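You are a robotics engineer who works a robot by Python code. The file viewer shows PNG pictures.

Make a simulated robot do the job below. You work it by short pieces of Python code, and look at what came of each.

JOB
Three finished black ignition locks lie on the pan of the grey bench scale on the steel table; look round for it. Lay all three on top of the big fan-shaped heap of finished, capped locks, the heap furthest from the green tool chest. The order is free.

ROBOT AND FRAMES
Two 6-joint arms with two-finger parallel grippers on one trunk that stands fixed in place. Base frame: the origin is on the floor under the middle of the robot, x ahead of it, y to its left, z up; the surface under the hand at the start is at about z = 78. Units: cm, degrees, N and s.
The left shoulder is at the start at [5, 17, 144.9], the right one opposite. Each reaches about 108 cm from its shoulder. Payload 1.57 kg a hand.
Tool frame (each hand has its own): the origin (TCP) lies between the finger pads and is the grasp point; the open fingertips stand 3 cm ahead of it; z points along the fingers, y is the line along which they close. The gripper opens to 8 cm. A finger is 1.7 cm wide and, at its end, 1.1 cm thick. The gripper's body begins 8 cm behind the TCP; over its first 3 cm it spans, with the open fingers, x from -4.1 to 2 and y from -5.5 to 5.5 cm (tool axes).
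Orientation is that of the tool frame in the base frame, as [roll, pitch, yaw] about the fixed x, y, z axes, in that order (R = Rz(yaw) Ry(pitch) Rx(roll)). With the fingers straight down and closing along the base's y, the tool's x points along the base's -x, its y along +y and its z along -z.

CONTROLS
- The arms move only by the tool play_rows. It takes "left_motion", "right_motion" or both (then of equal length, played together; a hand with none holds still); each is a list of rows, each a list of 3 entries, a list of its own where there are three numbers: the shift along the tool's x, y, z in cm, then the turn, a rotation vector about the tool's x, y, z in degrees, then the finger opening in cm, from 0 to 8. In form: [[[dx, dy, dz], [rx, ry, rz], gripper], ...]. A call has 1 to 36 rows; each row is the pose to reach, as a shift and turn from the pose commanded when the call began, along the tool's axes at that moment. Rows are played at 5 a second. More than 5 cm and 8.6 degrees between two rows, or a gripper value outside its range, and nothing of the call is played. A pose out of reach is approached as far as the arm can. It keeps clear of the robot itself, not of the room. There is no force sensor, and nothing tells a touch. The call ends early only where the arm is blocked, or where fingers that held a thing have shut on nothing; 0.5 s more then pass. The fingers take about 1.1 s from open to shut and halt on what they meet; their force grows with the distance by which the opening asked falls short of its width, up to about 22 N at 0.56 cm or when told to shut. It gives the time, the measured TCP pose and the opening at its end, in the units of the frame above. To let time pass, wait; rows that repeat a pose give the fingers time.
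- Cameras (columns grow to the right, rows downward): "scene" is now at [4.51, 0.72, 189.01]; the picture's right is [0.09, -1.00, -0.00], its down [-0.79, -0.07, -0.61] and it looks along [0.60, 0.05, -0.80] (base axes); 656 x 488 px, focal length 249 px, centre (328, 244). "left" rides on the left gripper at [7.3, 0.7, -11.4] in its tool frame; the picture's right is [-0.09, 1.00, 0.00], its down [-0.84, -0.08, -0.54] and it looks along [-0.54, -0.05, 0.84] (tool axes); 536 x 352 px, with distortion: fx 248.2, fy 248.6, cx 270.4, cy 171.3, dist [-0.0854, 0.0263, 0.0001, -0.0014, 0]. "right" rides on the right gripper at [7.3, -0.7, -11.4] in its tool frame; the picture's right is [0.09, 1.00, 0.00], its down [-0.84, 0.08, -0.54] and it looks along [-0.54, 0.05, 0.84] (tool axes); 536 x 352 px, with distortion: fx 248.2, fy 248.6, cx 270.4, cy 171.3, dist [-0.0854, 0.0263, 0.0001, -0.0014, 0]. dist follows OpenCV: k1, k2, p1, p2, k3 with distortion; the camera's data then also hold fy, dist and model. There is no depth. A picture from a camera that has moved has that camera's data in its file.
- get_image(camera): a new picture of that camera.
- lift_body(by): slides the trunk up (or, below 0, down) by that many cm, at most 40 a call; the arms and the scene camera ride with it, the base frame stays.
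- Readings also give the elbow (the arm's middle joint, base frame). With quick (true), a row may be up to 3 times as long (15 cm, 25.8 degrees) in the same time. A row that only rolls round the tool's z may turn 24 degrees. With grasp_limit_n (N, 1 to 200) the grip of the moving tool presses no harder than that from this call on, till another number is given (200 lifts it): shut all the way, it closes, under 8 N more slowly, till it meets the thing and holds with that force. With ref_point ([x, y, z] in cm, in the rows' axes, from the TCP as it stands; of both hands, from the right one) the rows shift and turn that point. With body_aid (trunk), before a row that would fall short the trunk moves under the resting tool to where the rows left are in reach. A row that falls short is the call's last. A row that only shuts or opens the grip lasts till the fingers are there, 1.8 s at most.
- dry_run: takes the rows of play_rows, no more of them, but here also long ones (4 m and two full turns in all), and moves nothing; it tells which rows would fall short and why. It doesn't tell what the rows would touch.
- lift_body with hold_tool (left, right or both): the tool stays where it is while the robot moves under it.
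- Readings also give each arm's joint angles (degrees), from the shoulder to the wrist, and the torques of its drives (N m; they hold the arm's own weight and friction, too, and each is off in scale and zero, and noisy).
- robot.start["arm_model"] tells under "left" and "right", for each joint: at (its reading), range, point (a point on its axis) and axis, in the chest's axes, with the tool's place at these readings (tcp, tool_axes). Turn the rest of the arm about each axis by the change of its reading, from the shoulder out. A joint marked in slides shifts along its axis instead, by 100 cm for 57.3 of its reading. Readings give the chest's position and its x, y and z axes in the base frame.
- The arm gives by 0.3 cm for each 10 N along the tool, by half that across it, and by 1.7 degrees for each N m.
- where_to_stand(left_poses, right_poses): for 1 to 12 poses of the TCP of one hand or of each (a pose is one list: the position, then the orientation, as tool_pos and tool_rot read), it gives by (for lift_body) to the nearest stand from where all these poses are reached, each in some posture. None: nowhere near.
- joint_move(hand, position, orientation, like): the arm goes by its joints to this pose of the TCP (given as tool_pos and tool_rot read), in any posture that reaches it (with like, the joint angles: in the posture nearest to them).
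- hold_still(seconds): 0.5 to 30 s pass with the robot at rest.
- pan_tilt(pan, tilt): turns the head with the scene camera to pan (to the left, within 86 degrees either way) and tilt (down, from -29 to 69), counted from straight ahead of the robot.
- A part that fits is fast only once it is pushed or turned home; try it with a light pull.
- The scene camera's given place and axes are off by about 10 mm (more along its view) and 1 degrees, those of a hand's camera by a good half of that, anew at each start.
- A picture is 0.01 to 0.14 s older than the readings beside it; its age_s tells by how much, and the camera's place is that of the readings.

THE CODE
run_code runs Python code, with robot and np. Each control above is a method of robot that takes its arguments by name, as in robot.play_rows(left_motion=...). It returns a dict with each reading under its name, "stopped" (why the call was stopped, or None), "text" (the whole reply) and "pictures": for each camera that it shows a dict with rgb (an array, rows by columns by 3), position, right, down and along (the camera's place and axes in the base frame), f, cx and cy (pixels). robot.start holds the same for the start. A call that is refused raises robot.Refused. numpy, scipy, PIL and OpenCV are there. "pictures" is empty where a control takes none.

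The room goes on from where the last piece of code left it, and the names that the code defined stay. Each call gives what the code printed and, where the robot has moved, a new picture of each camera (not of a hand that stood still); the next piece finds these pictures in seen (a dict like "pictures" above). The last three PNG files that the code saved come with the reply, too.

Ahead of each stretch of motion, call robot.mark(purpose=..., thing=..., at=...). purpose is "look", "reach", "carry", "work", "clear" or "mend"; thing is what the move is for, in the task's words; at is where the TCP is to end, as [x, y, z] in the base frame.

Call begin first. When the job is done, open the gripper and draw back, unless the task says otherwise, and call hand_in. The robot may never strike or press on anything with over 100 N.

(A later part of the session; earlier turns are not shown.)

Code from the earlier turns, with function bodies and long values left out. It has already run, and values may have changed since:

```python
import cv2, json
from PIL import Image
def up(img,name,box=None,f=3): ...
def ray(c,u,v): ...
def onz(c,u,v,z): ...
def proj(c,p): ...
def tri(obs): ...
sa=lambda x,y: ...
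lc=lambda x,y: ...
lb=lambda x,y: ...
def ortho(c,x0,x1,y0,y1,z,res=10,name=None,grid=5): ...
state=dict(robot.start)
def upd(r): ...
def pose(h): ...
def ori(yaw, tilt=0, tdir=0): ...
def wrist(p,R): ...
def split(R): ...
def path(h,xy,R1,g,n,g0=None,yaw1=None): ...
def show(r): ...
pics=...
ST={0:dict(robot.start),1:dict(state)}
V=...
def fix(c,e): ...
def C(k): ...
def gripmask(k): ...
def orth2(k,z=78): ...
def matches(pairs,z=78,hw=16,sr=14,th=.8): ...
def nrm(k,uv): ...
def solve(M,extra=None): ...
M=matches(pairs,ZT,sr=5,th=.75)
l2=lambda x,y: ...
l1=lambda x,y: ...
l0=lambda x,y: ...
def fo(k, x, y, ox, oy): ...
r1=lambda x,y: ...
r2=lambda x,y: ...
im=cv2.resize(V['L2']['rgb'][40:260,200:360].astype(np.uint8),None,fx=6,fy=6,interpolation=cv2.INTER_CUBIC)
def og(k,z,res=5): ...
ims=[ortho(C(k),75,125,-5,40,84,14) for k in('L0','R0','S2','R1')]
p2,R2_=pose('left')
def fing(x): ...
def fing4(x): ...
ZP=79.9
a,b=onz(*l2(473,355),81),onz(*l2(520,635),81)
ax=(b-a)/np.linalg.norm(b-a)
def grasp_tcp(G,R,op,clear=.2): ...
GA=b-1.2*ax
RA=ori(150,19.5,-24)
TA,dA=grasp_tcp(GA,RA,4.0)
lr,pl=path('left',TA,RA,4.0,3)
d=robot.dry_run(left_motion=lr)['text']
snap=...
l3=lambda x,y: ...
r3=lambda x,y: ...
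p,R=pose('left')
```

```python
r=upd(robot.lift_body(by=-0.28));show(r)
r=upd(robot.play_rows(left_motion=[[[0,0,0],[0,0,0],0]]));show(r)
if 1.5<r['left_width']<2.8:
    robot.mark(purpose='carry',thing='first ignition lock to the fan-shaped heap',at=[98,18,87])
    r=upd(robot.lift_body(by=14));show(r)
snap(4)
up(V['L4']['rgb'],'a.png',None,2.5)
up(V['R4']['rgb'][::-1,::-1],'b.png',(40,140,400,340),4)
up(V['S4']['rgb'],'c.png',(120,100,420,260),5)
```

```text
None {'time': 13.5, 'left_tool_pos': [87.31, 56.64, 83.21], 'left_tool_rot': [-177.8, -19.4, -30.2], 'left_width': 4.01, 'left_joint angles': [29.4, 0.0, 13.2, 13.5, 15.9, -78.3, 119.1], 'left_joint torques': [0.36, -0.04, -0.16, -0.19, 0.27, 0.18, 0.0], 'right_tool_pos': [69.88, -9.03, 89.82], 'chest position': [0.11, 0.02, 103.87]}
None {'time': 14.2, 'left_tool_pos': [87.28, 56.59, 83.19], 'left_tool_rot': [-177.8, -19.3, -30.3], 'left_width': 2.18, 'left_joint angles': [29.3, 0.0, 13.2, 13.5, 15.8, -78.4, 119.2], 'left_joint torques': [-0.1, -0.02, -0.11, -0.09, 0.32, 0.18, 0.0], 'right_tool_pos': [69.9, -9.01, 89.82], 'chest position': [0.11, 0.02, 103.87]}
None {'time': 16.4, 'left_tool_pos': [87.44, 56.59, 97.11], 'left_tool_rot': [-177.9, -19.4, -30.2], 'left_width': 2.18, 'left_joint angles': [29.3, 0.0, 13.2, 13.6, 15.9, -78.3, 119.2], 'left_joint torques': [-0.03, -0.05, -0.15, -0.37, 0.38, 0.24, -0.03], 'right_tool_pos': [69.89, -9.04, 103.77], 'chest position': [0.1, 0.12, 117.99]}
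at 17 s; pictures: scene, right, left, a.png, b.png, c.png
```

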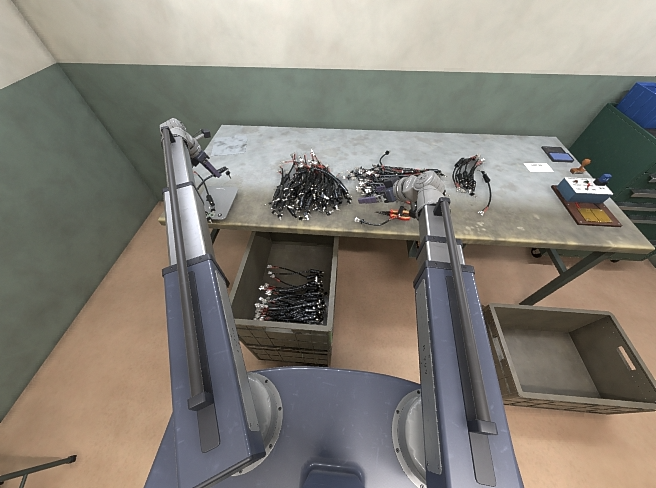

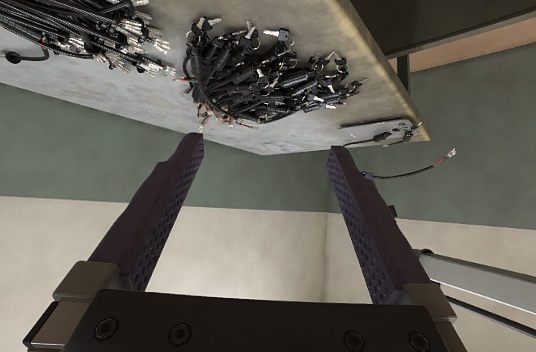

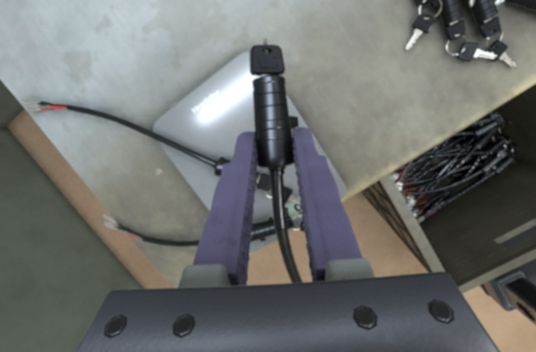

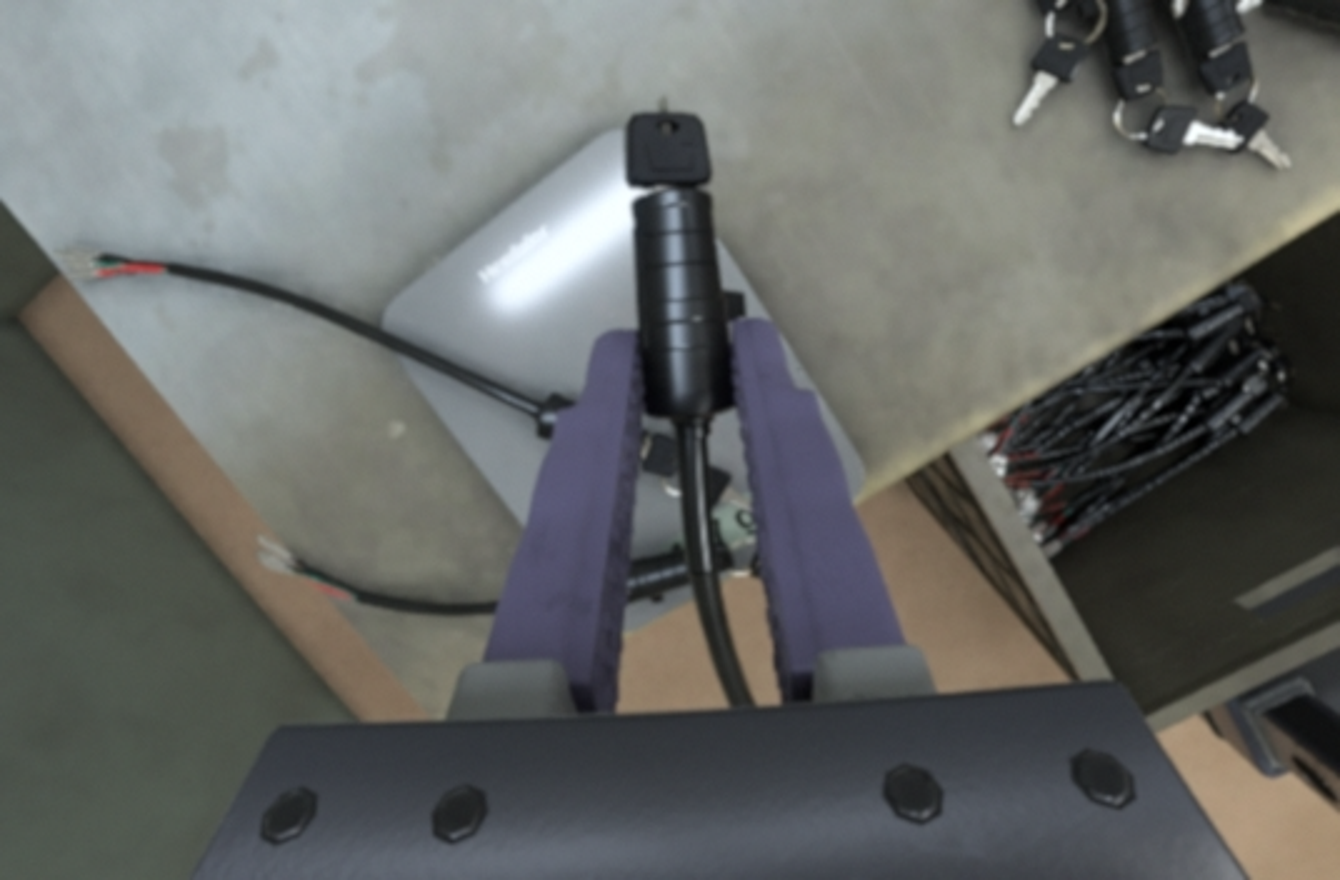

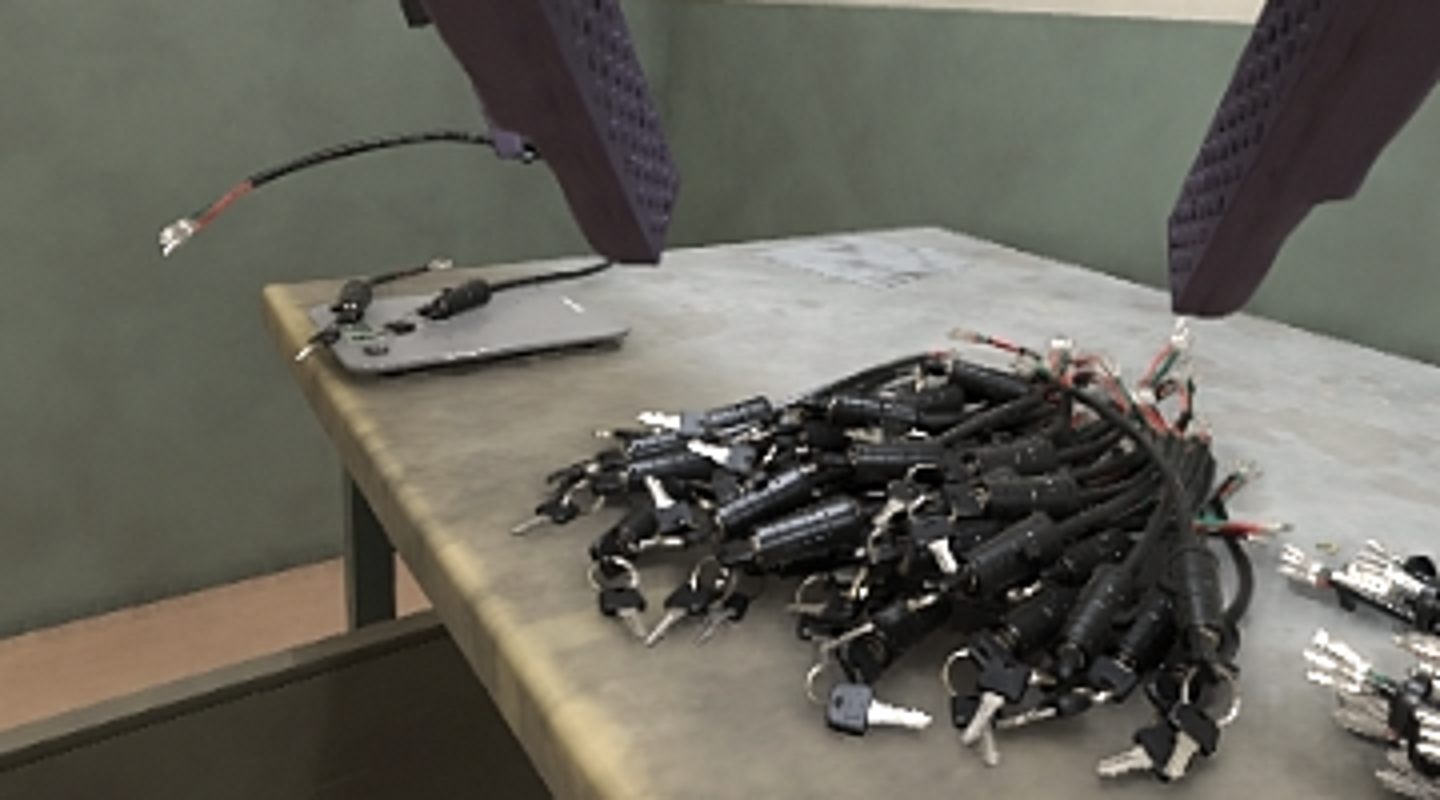

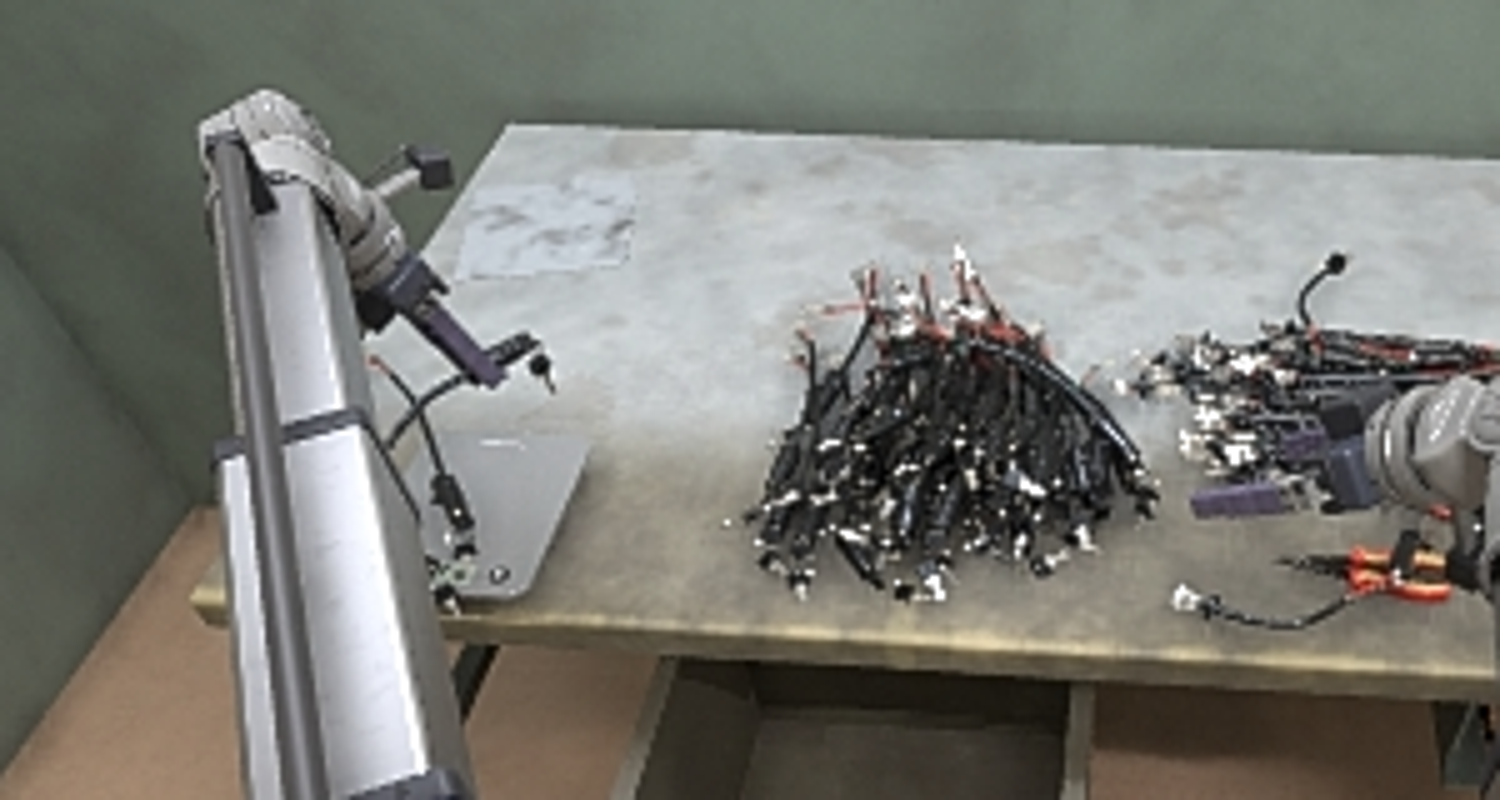

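```python
RP=ori(-12,9,-5)
lr,pl=path('left',(95.25,18.3),RP,0,26)
d=robot.dry_run(left_motion=lr)['text'];print(d)
if 'every row' in d:
    robot.mark(purpose='carry',thing='first ignition lock to the fan-shaped heap',at=[95.3,18.3,87.5])
    r=upd(robot.play_rows(left_motion=lr));show(r)
    snap(5)
    def gam(im): return (255*(im/255)**.7).astype(np.uint8)
    def views(n):
        up(gam(V['L%d'%n]['rgb']),'a.png',None,2.5)
        up(gam(V['R%d'%n]['rgb'][::-1,::-1]),'b.png',(130,110,420,330),5)
        up(V['S%d'%n]['rgb'],'c.png',(150,90,400,240),5)
    views(5)
```

```text
left end [95.25 18.3  96.12] wrist radius 86.76
every row is in reach
stopped in row 10 (left hand): the held thing left the tool; the commanded pose is now the measured one {'time': 19.1, 'left_tool_pos': [90.1, 42.82, 96.62], 'left_tool_rot': [-165.4, -6.1, -89.0], 'left_width': 0.01, 'left_joint angles': [19.3, 0.0, 12.5, 12.9, 10.3, -78.0, 71.5], 'left_joint torques': [-0.26, -0.02, 0.18, 0.18, 0.1, 0.27, -0.03], 'right_tool_pos': [69.88, -9.06, 103.79], 'chest position': [0.09, 0.09, 117.99]}
at 19 s; pictures: scene, left, a.png, b.png, c.png
```

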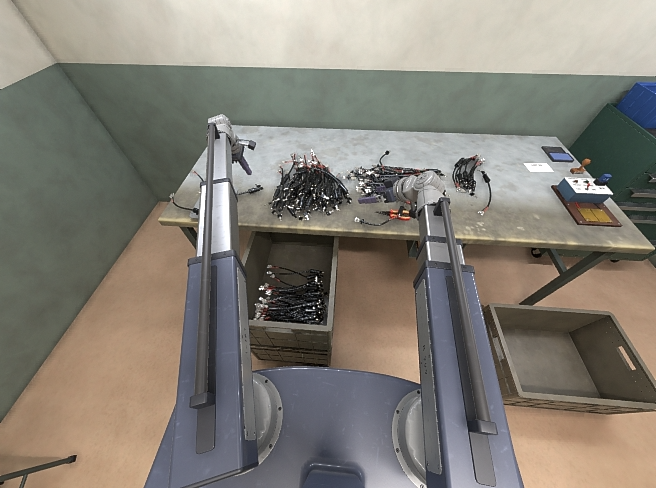

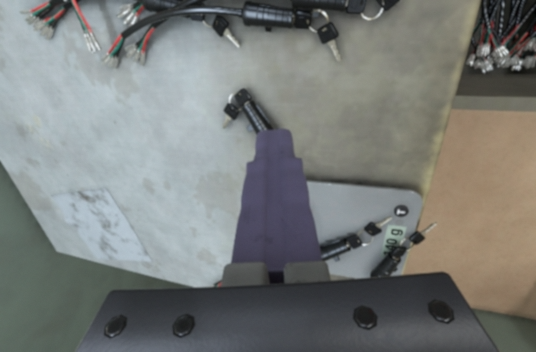

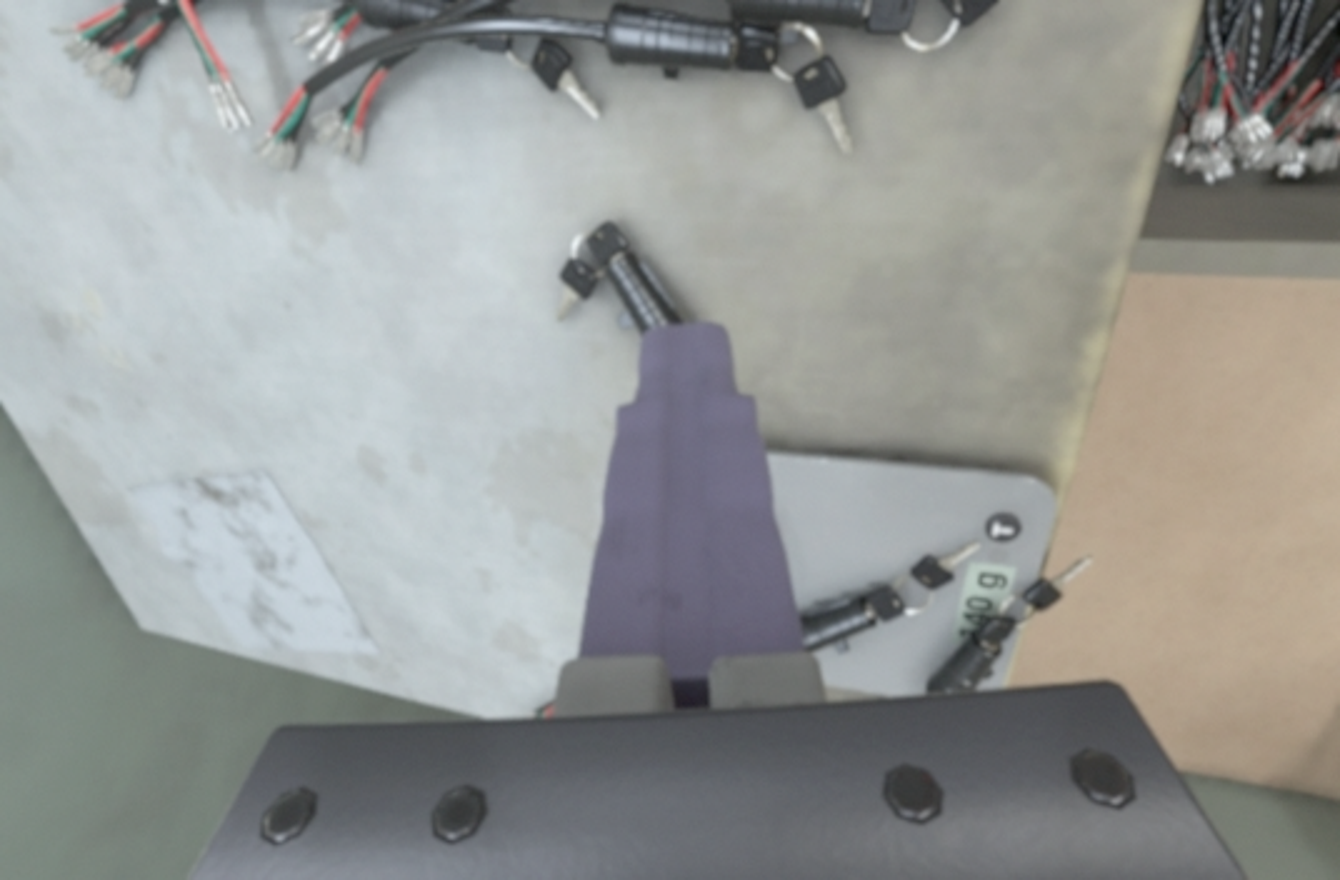

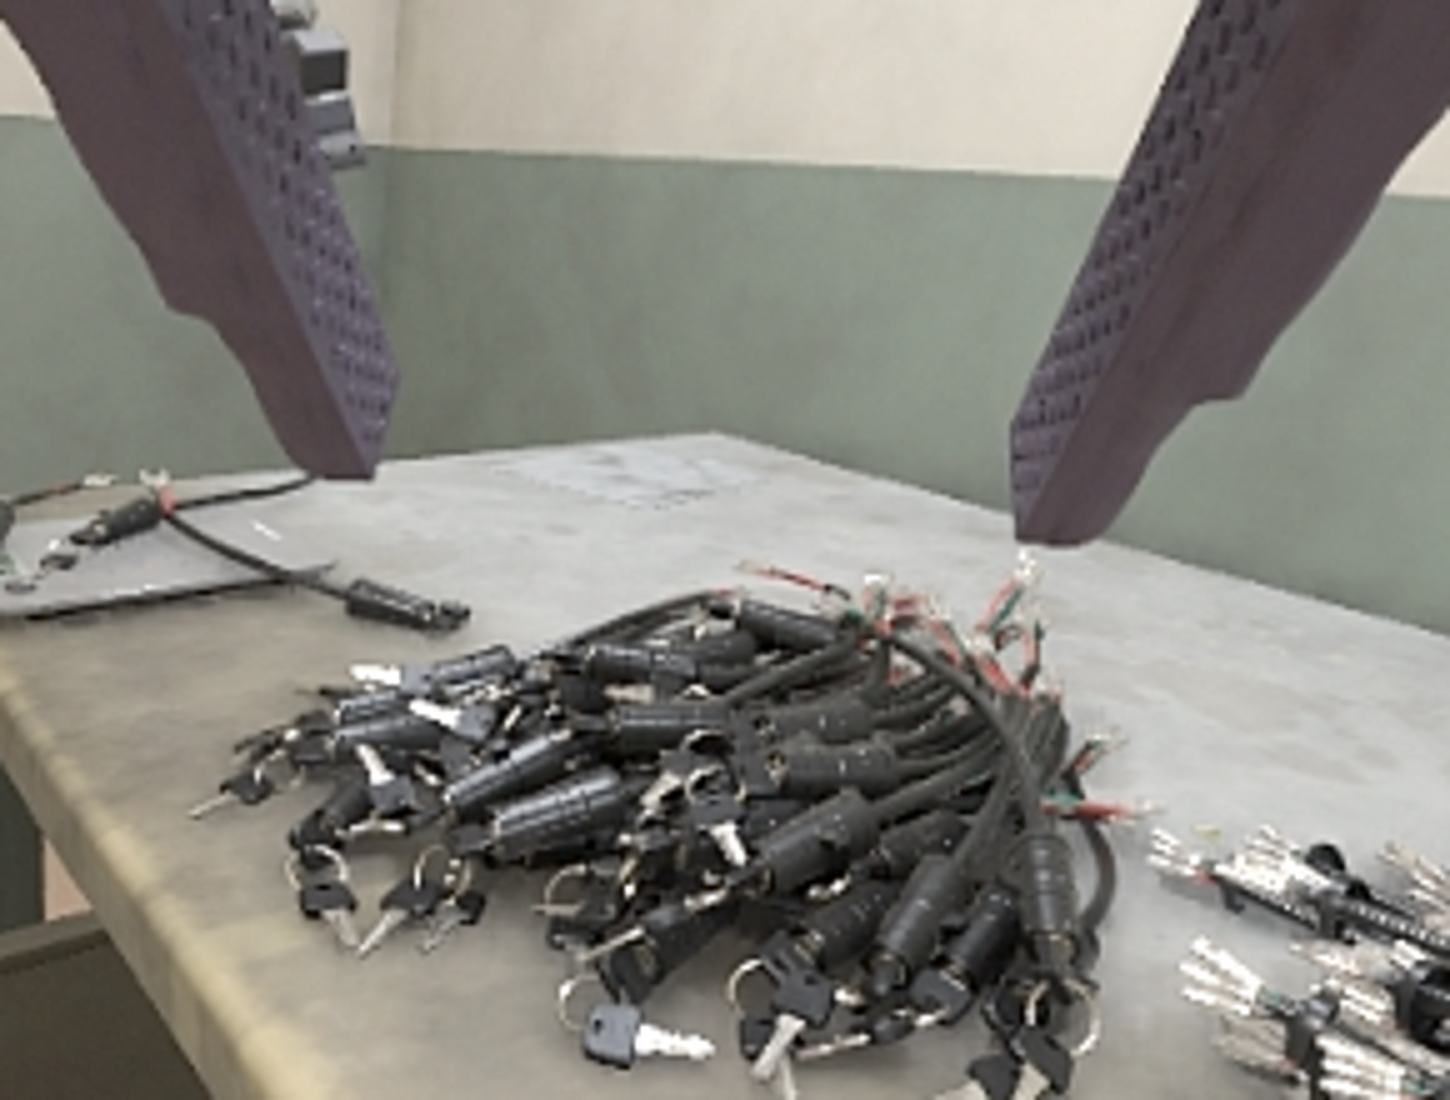

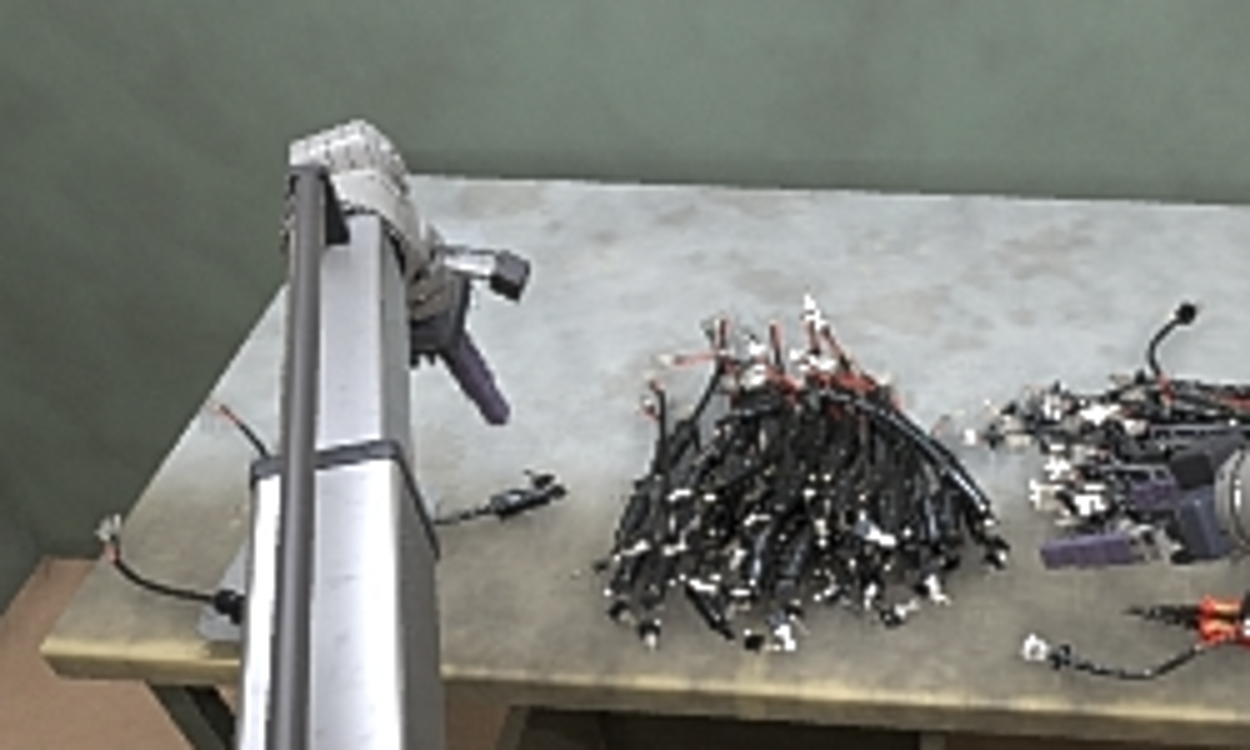

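```python
up(gam(V['L4']['rgb']),'a.png',(220,30,330,190),8)
up(gam(V['L5']['rgb']),'b.png',(205,70,305,150),12)
up(gam(V['R5']['rgb'][::-1,::-1]),'c.png',(140,190,240,250),14)
```

```text
at 19 s; pictures: a.png, b.png, c.png
```

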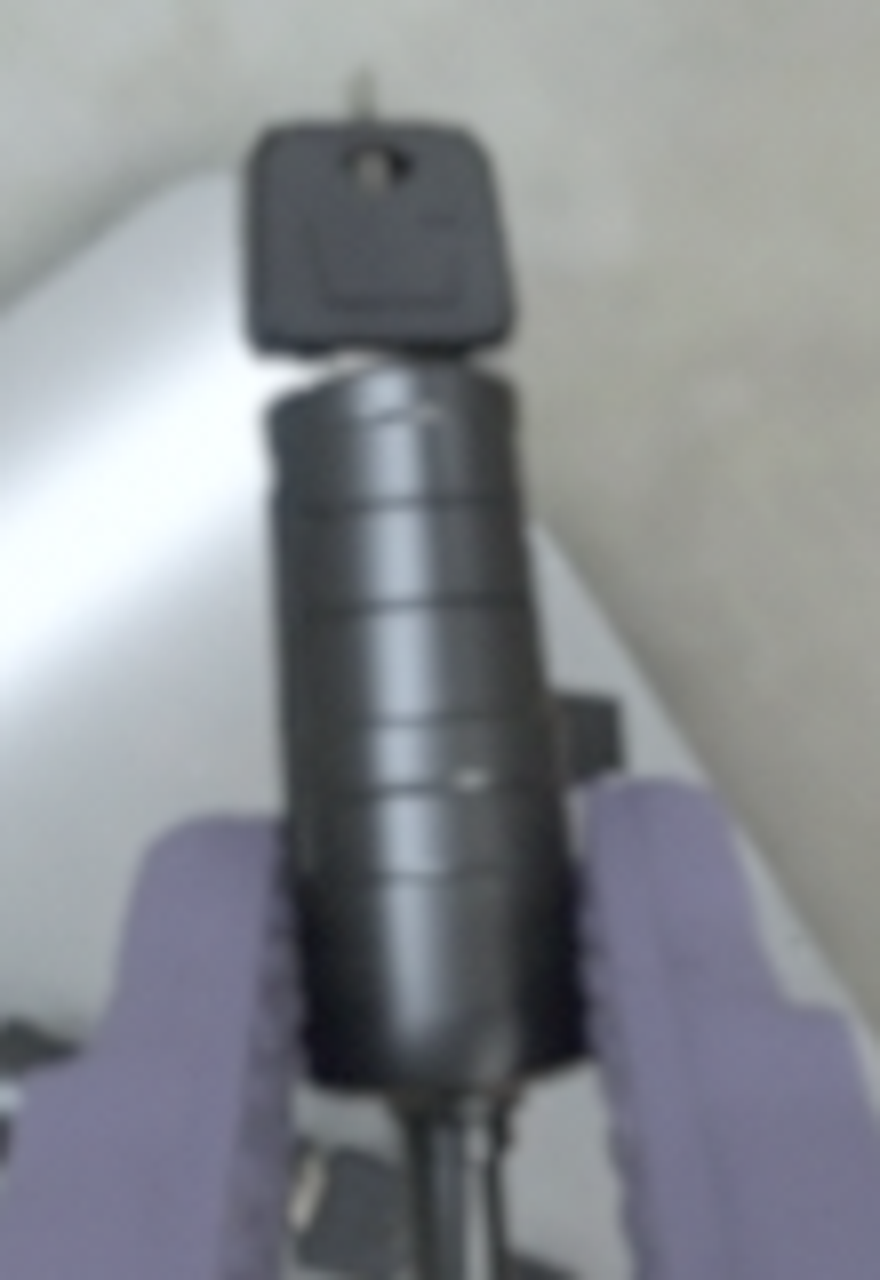

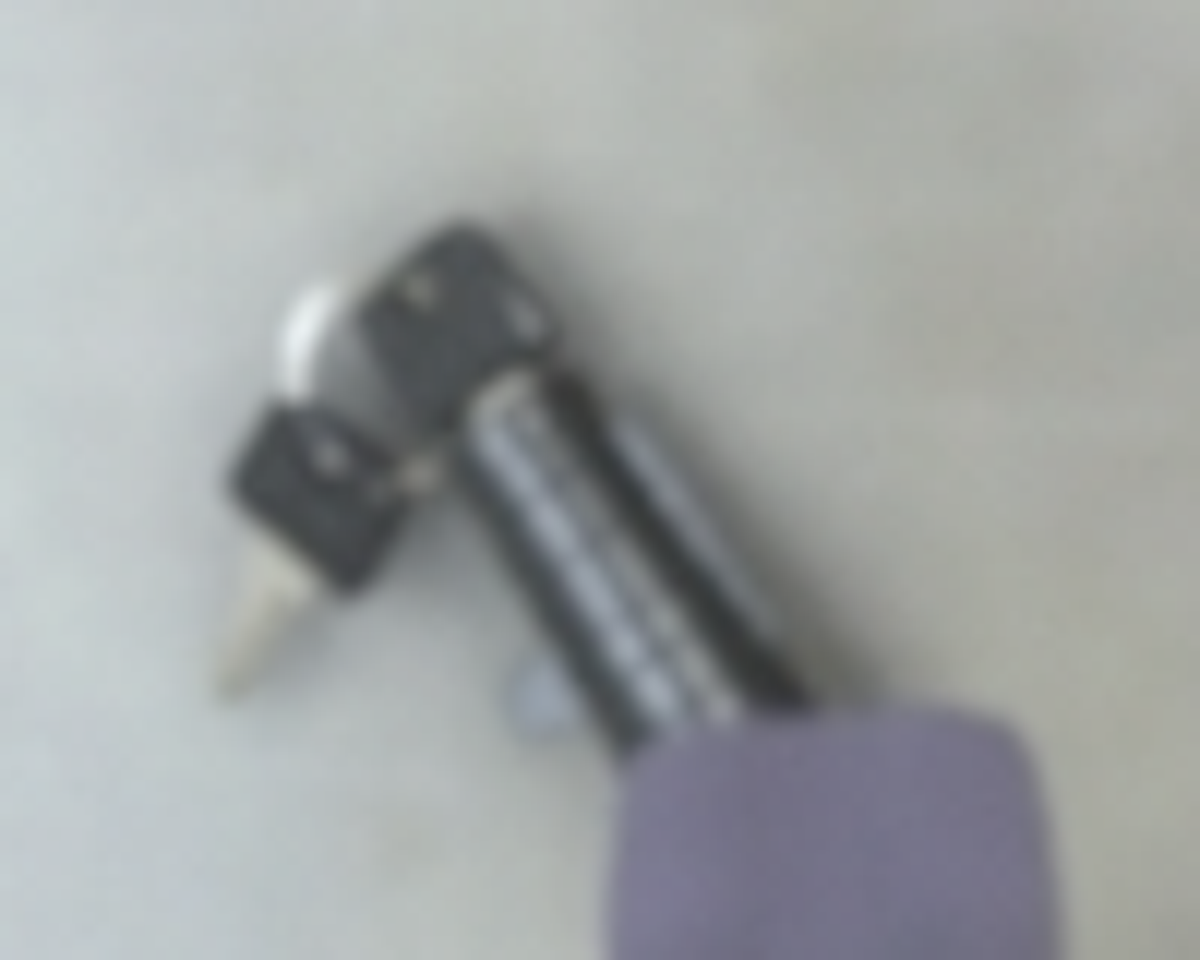

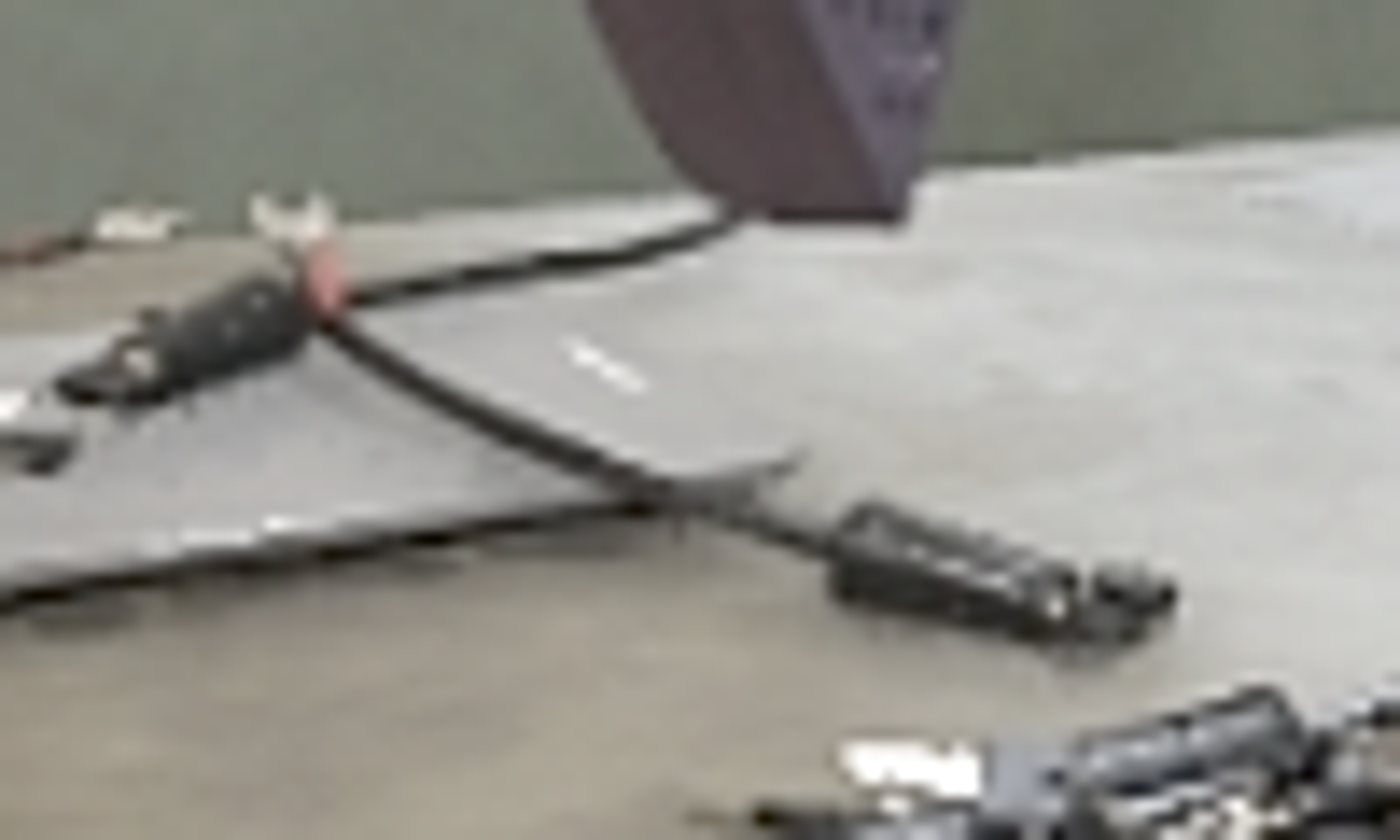

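```python
l5=lambda x,y:(C('L5'),205+x/12-.5,70+y/12-.5)
r5=lambda x,y:(C('R5'),535-(140+x/14-.5),351-(190+y/14-.5))
s5=lambda x,y:(C('S5'),150+x/5-.5,90+y/5-.5)
print('front',tri([l5(505,400),r5(1055,603)]),onz(*l5(510,405),78.9))
print('key',tri([l5(452,322),r5(1105,625)]))
print('rear',tri([s5(493,507),r5(845,552)]),onz(*r5(845,552),79.1))
print('axis pt',onz(*l5(700,710),79.05),'pin',onz(*l5(545,700),79.2))
print('cable',tri([s5(440,520),r5(660,490)]))
ims=[ortho(C(k),72,107,35,72,z,20) for k,z in(('L5',79),('L5',81),('L2',81),('L4',81))]
Image.fromarray(gam(np.vstack([np.hstack(ims[:2]),np.hstack(ims[2:])]))).save('a.png')
```

```text
front (array([98.35, 43.35, 79.17]), [0.1, 0.1]) [98.50850295 43.42128182 78.9       ]
key (array([99.09, 42.6 , 78.78]), [0.03, 0.03])
rear (array([95.78, 48.21, 79.23]), [0.05, 0.05]) [95.87537646 48.45368299 79.1       ]
axis pt [96.60359121 46.62764647 79.05      ] pin [98.30209221 46.52550729 79.2       ]
cable (array([93.34, 52.7 , 79.57]), [0.08, 0.08])
at 19 s; pictures: a.png
```

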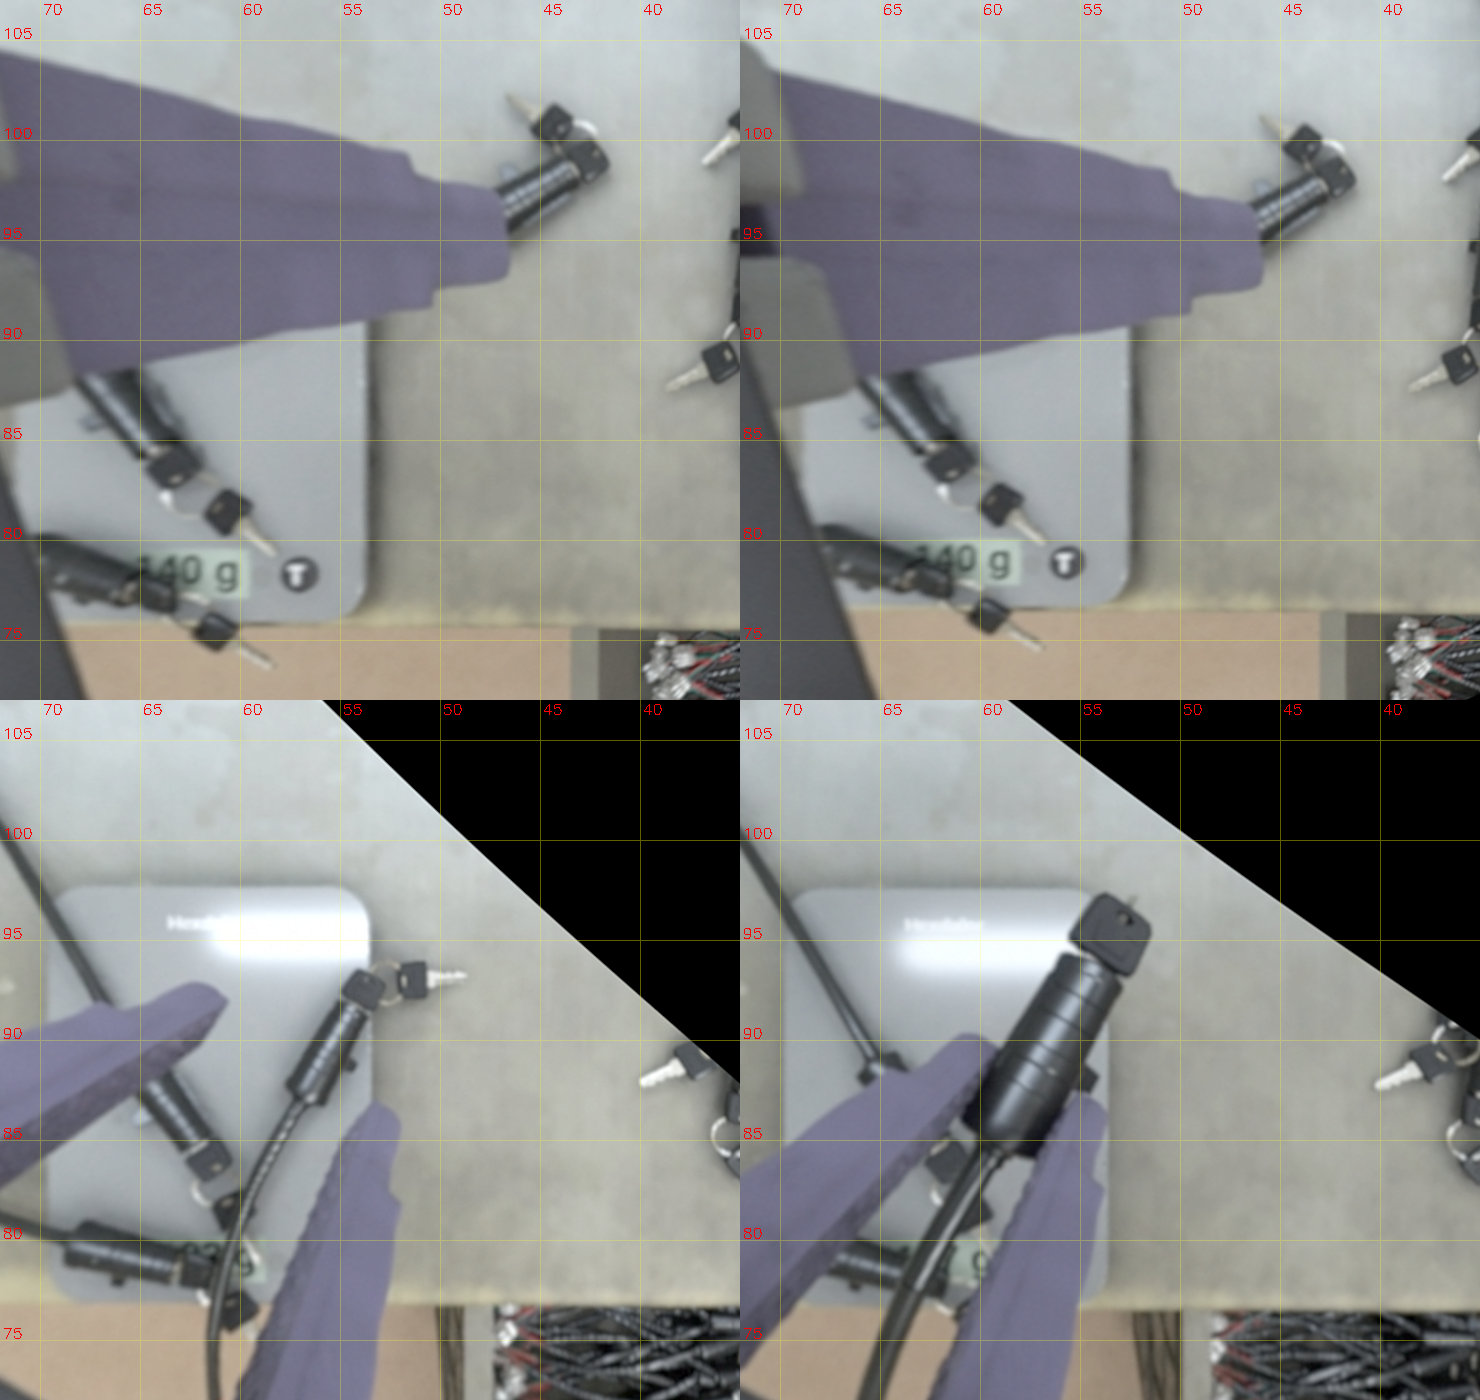

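```python
def grasp_tcp(G,R,op,clear=.1,zs=79.85):
    z=R.as_matrix()[:,2]
    low=min(R.apply([sx*.85,sy*(op/2+.8),3])[2] for sx in(-1,1) for sy in(-1,1))
    tz=zs+clear-low; d=(G[2]-tz)/z[2]; print('axis',round(d,2),'ahead of TCP')
    return G-d*z,d
GA=np.array([95.78,48.21,79.25])+1.3*np.array([np.cos(np.radians(119)),np.sin(np.radians(119)),.06])
RA=ori(119,21.8,19)
TA,dA=grasp_tcp(GA,RA,2.0,0,77.87); print(GA,TA)
lr,pl=path('left',TA,RA,2.0,8)
d=robot.dry_run(left_motion=lr)['text'];print(d)
if 'every row' in d:
    robot.mark(purpose='mend',thing='first ignition lock, slipped onto the table',at=TA.round(1).tolist())
    r=upd(robot.play_rows(left_motion=lr));show(r)
    r=upd(robot.lift_body(by=float(TA[2]+4.5-r['left_tool_pos'][2])));show(r)
    snap(6)
    up(gam(V['L6']['rgb']),'a.png',(130,0,430,280),4)
    up(gam(V['R6']['rgb'][::-1,::-1]),'b.png',(110,130,280,240),8)
```

```text
axis 2.2 ahead of TCP
[95.14974749 49.34700562 79.328     ] [94.37804064 49.08128564 81.36857839]
left end [94.38 49.08 97.36] wrist radius 86.72
every row is in reach
None {'time': 21.3, 'left_tool_pos': [94.41, 48.97, 97.45], 'left_tool_rot': [-158.5, -3.8, -61.4], 'left_width': 2.01, 'left_joint angles': [19.7, 0.0, 13.2, 13.6, 0.2, -68.1, 99.5], 'left_joint torques': [0.27, 0.0, -0.22, -0.33, 0.1, 0.45, -0.03], 'right_tool_pos': [69.86, -9.04, 103.77], 'chest position': [0.09, 0.1, 117.99]}
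None {'time': 23.1, 'left_tool_pos': [94.41, 49.01, 85.96], 'left_tool_rot': [-158.4, -3.7, -61.5], 'left_width': 2.01, 'left_joint angles': [19.7, 0.0, 13.2, 13.5, 0.2, -68.1, 99.4], 'left_joint torques': [0.04, -0.04, 0.3, 0.32, 0.03, 0.29, 0.02], 'right_tool_pos': [69.85, -9.03, 92.25], 'chest position': [0.09, 0.03, 106.43]}
at 23 s; pictures: scene, right, left, a.png, b.png
```

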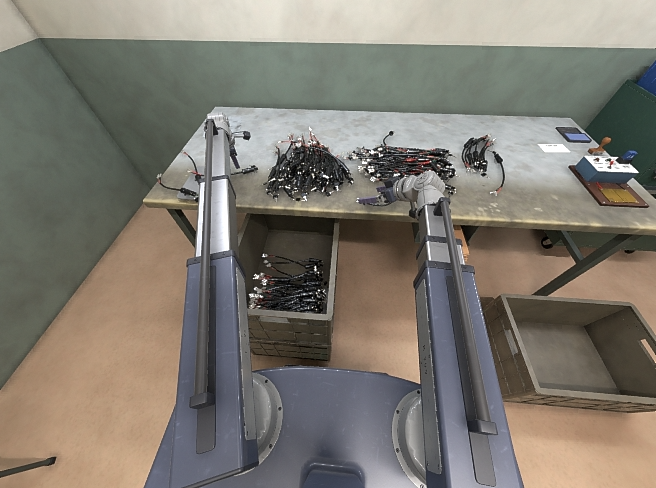

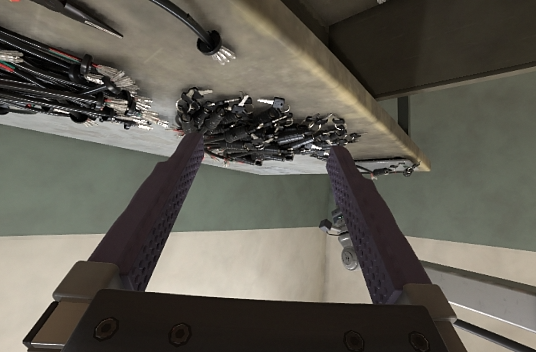

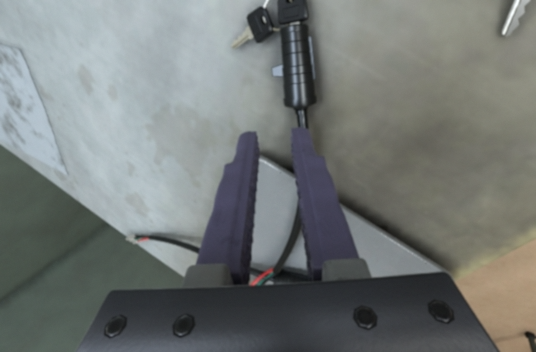

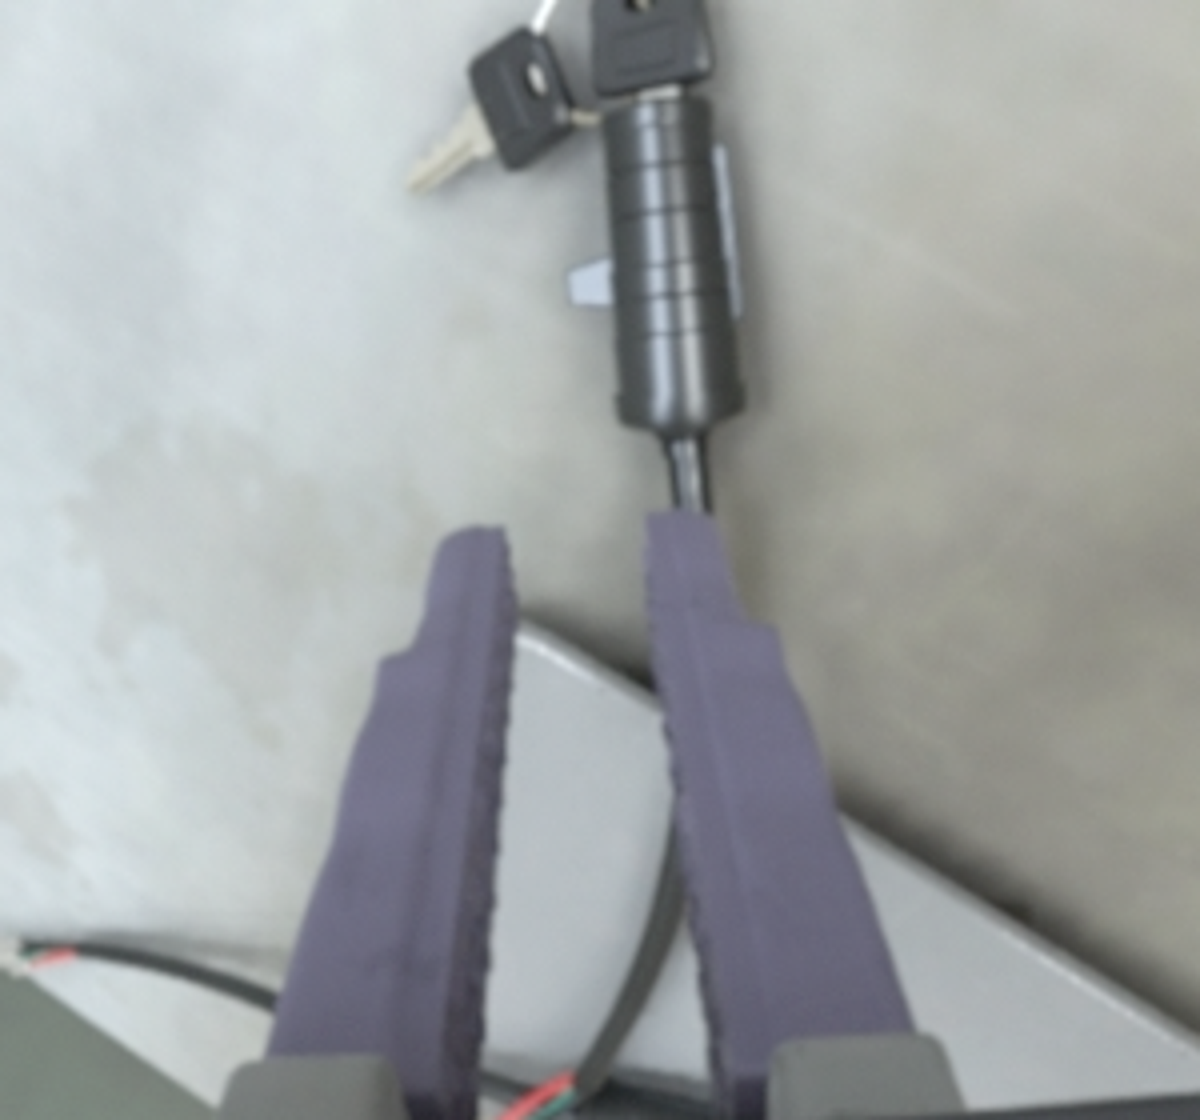

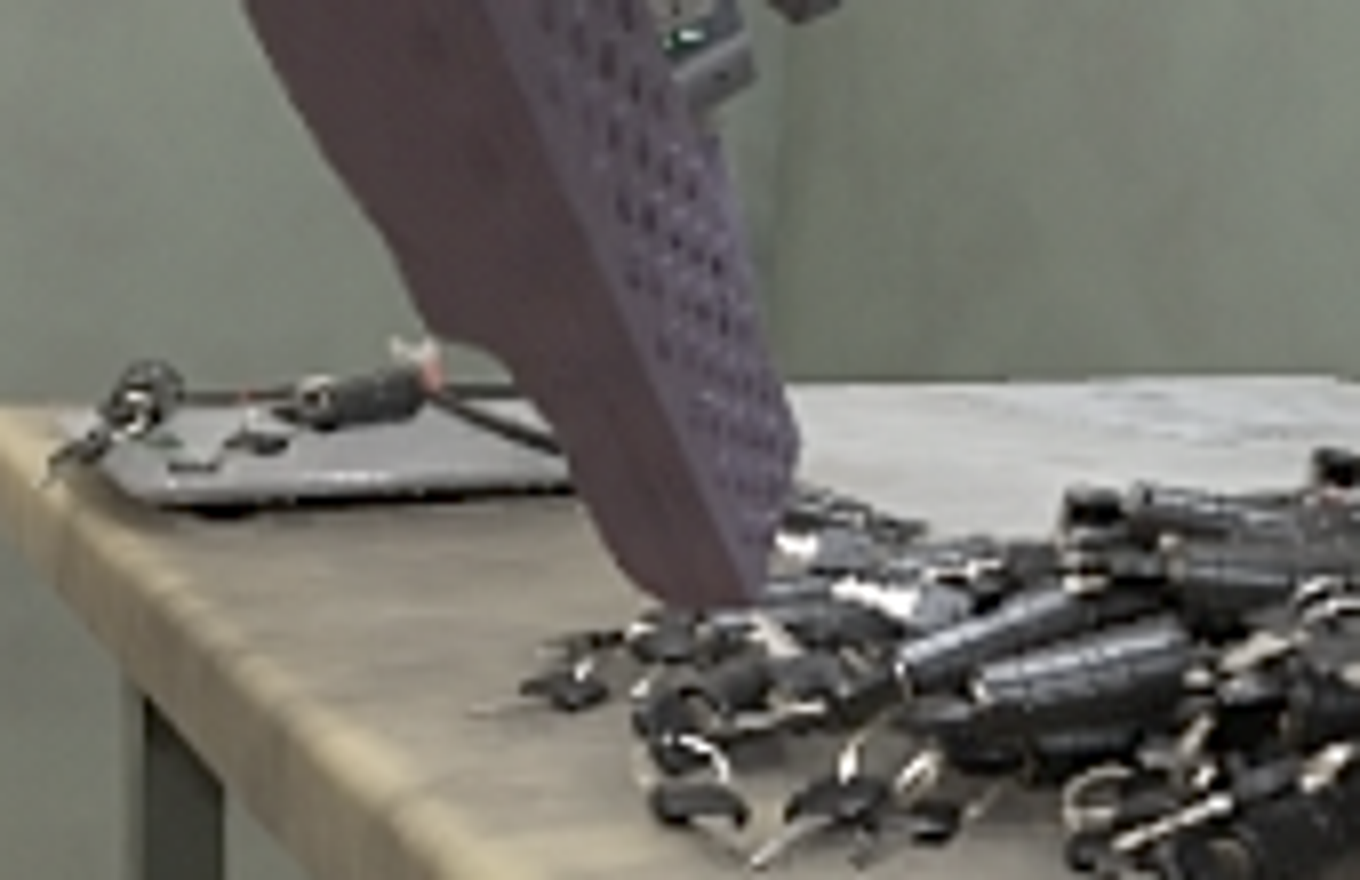

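```python
l6=lambda x,y:(C('L6'),130+x/4-.5,y/4-.5)
rear=tri([l6(682,410),r5(840,550)]);print('rear',rear)
print('cable',tri([l6(691,505),r5(790,535)]))
print('pin',tri([l6(590,282),l5(545,700)]),'keytip',tri([l6(412,192),l5(228,698)]))
p,R=pose('left'); pf=p.copy(); pf[2]=TA[2]
for n,q in(('rear',rear[0]),('c1',onz(*l6(686,450),79.3)),('c2',onz(*l6(691,505),79.35))):
    print(n,q.round(2),R.inv().apply(q-pf).round(2))
print('cable dia',np.linalg.norm(onz(*l6(671,500),79.35)-onz(*l6(711,497),79.35)),'barrel',np.linalg.norm(onz(*l6(616,400),79.2)-onz(*l6(745,388),79.2)),np.linalg.norm(onz(*l6(616,345),79.2)-onz(*l6(735,335),79.2)))
for s in(-1,1):
    q=pf+R.apply([0,s*1.0,3]); print(q.round(2), 'side offset',((q-onz(*l6(691,505),79.35))@[np.cos(.506),np.sin(.506),0]).round(2))
```

```text
rear (array([95.58, 47.79, 79.39]), [0.15, 0.15])
cable (array([94.79, 49.15, 79.46]), [0.08, 0.08])
pin (array([98.22, 46.49, 79.39]), [0.03, 0.03]) keytip (array([103.32,  47.49,  76.72]), [0.05, 0.05])
rear [95.58 47.79 79.39] [1.5  0.35 2.1 ]
c1 [95.31 48.37 79.3 ] [0.86 0.33 2.16]
c2 [94.73 49.24 79.35] [-0.18  0.38  2.01]
cable dia 0.7926031753280851 barrel 2.4656605743878304 2.2195225334287825
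[96.27 49.84 78.95] side offset 1.64
[94.66 48.91 78.22] side offset -0.22
at 23 s; pictures: none, as the robot has not moved
```

```python
sh=-.42*np.array([np.cos(.506),np.sin(.506),0])+.1*np.array([np.cos(np.radians(119)),np.sin(np.radians(119)),0])
r=upd(robot.play_rows(left_motion=[[R.inv().apply(sh).tolist(),[0,0,0],2.0]]));show(r)
r=upd(robot.lift_body(by=float(TA[2]-.25-r['left_tool_pos'][2])));show(r)
snap(7)
up(gam(V['L7']['rgb']),'a.png',(190,10,370,220),6)
```

```text
None {'time': 23.7, 'left_tool_pos': [94.06, 48.91, 85.82], 'left_tool_rot': [-158.6, -3.7, -61.6], 'left_width': 2.01, 'left_joint angles': [19.7, 0.0, 13.2, 13.4, 0.2, -68.1, 99.4], 'left_joint torques': [0.53, -0.02, -0.13, -0.17, 0.05, 0.37, -0.01], 'right_tool_pos': [69.85, -9.03, 92.23], 'chest position': [0.09, 0.03, 106.42]}
the arm was blocked; the commanded pose is now the measured one {'time': 25.0, 'left_tool_pos': [94.01, 48.77, 81.57], 'left_tool_rot': [-158.3, -3.7, -61.5], 'left_width': 1.94, 'left_joint angles': [19.7, 0.0, 13.1, 13.4, 0.2, -68.0, 99.4], 'left_joint torques': [-0.09, -0.05, -0.51, -0.42, 0.02, -0.14, 0.03], 'right_tool_pos': [69.96, -9.02, 88.03], 'chest position': [0.02, 0.05, 102.1]}
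at 25 s; pictures: scene, right, left, a.png
```

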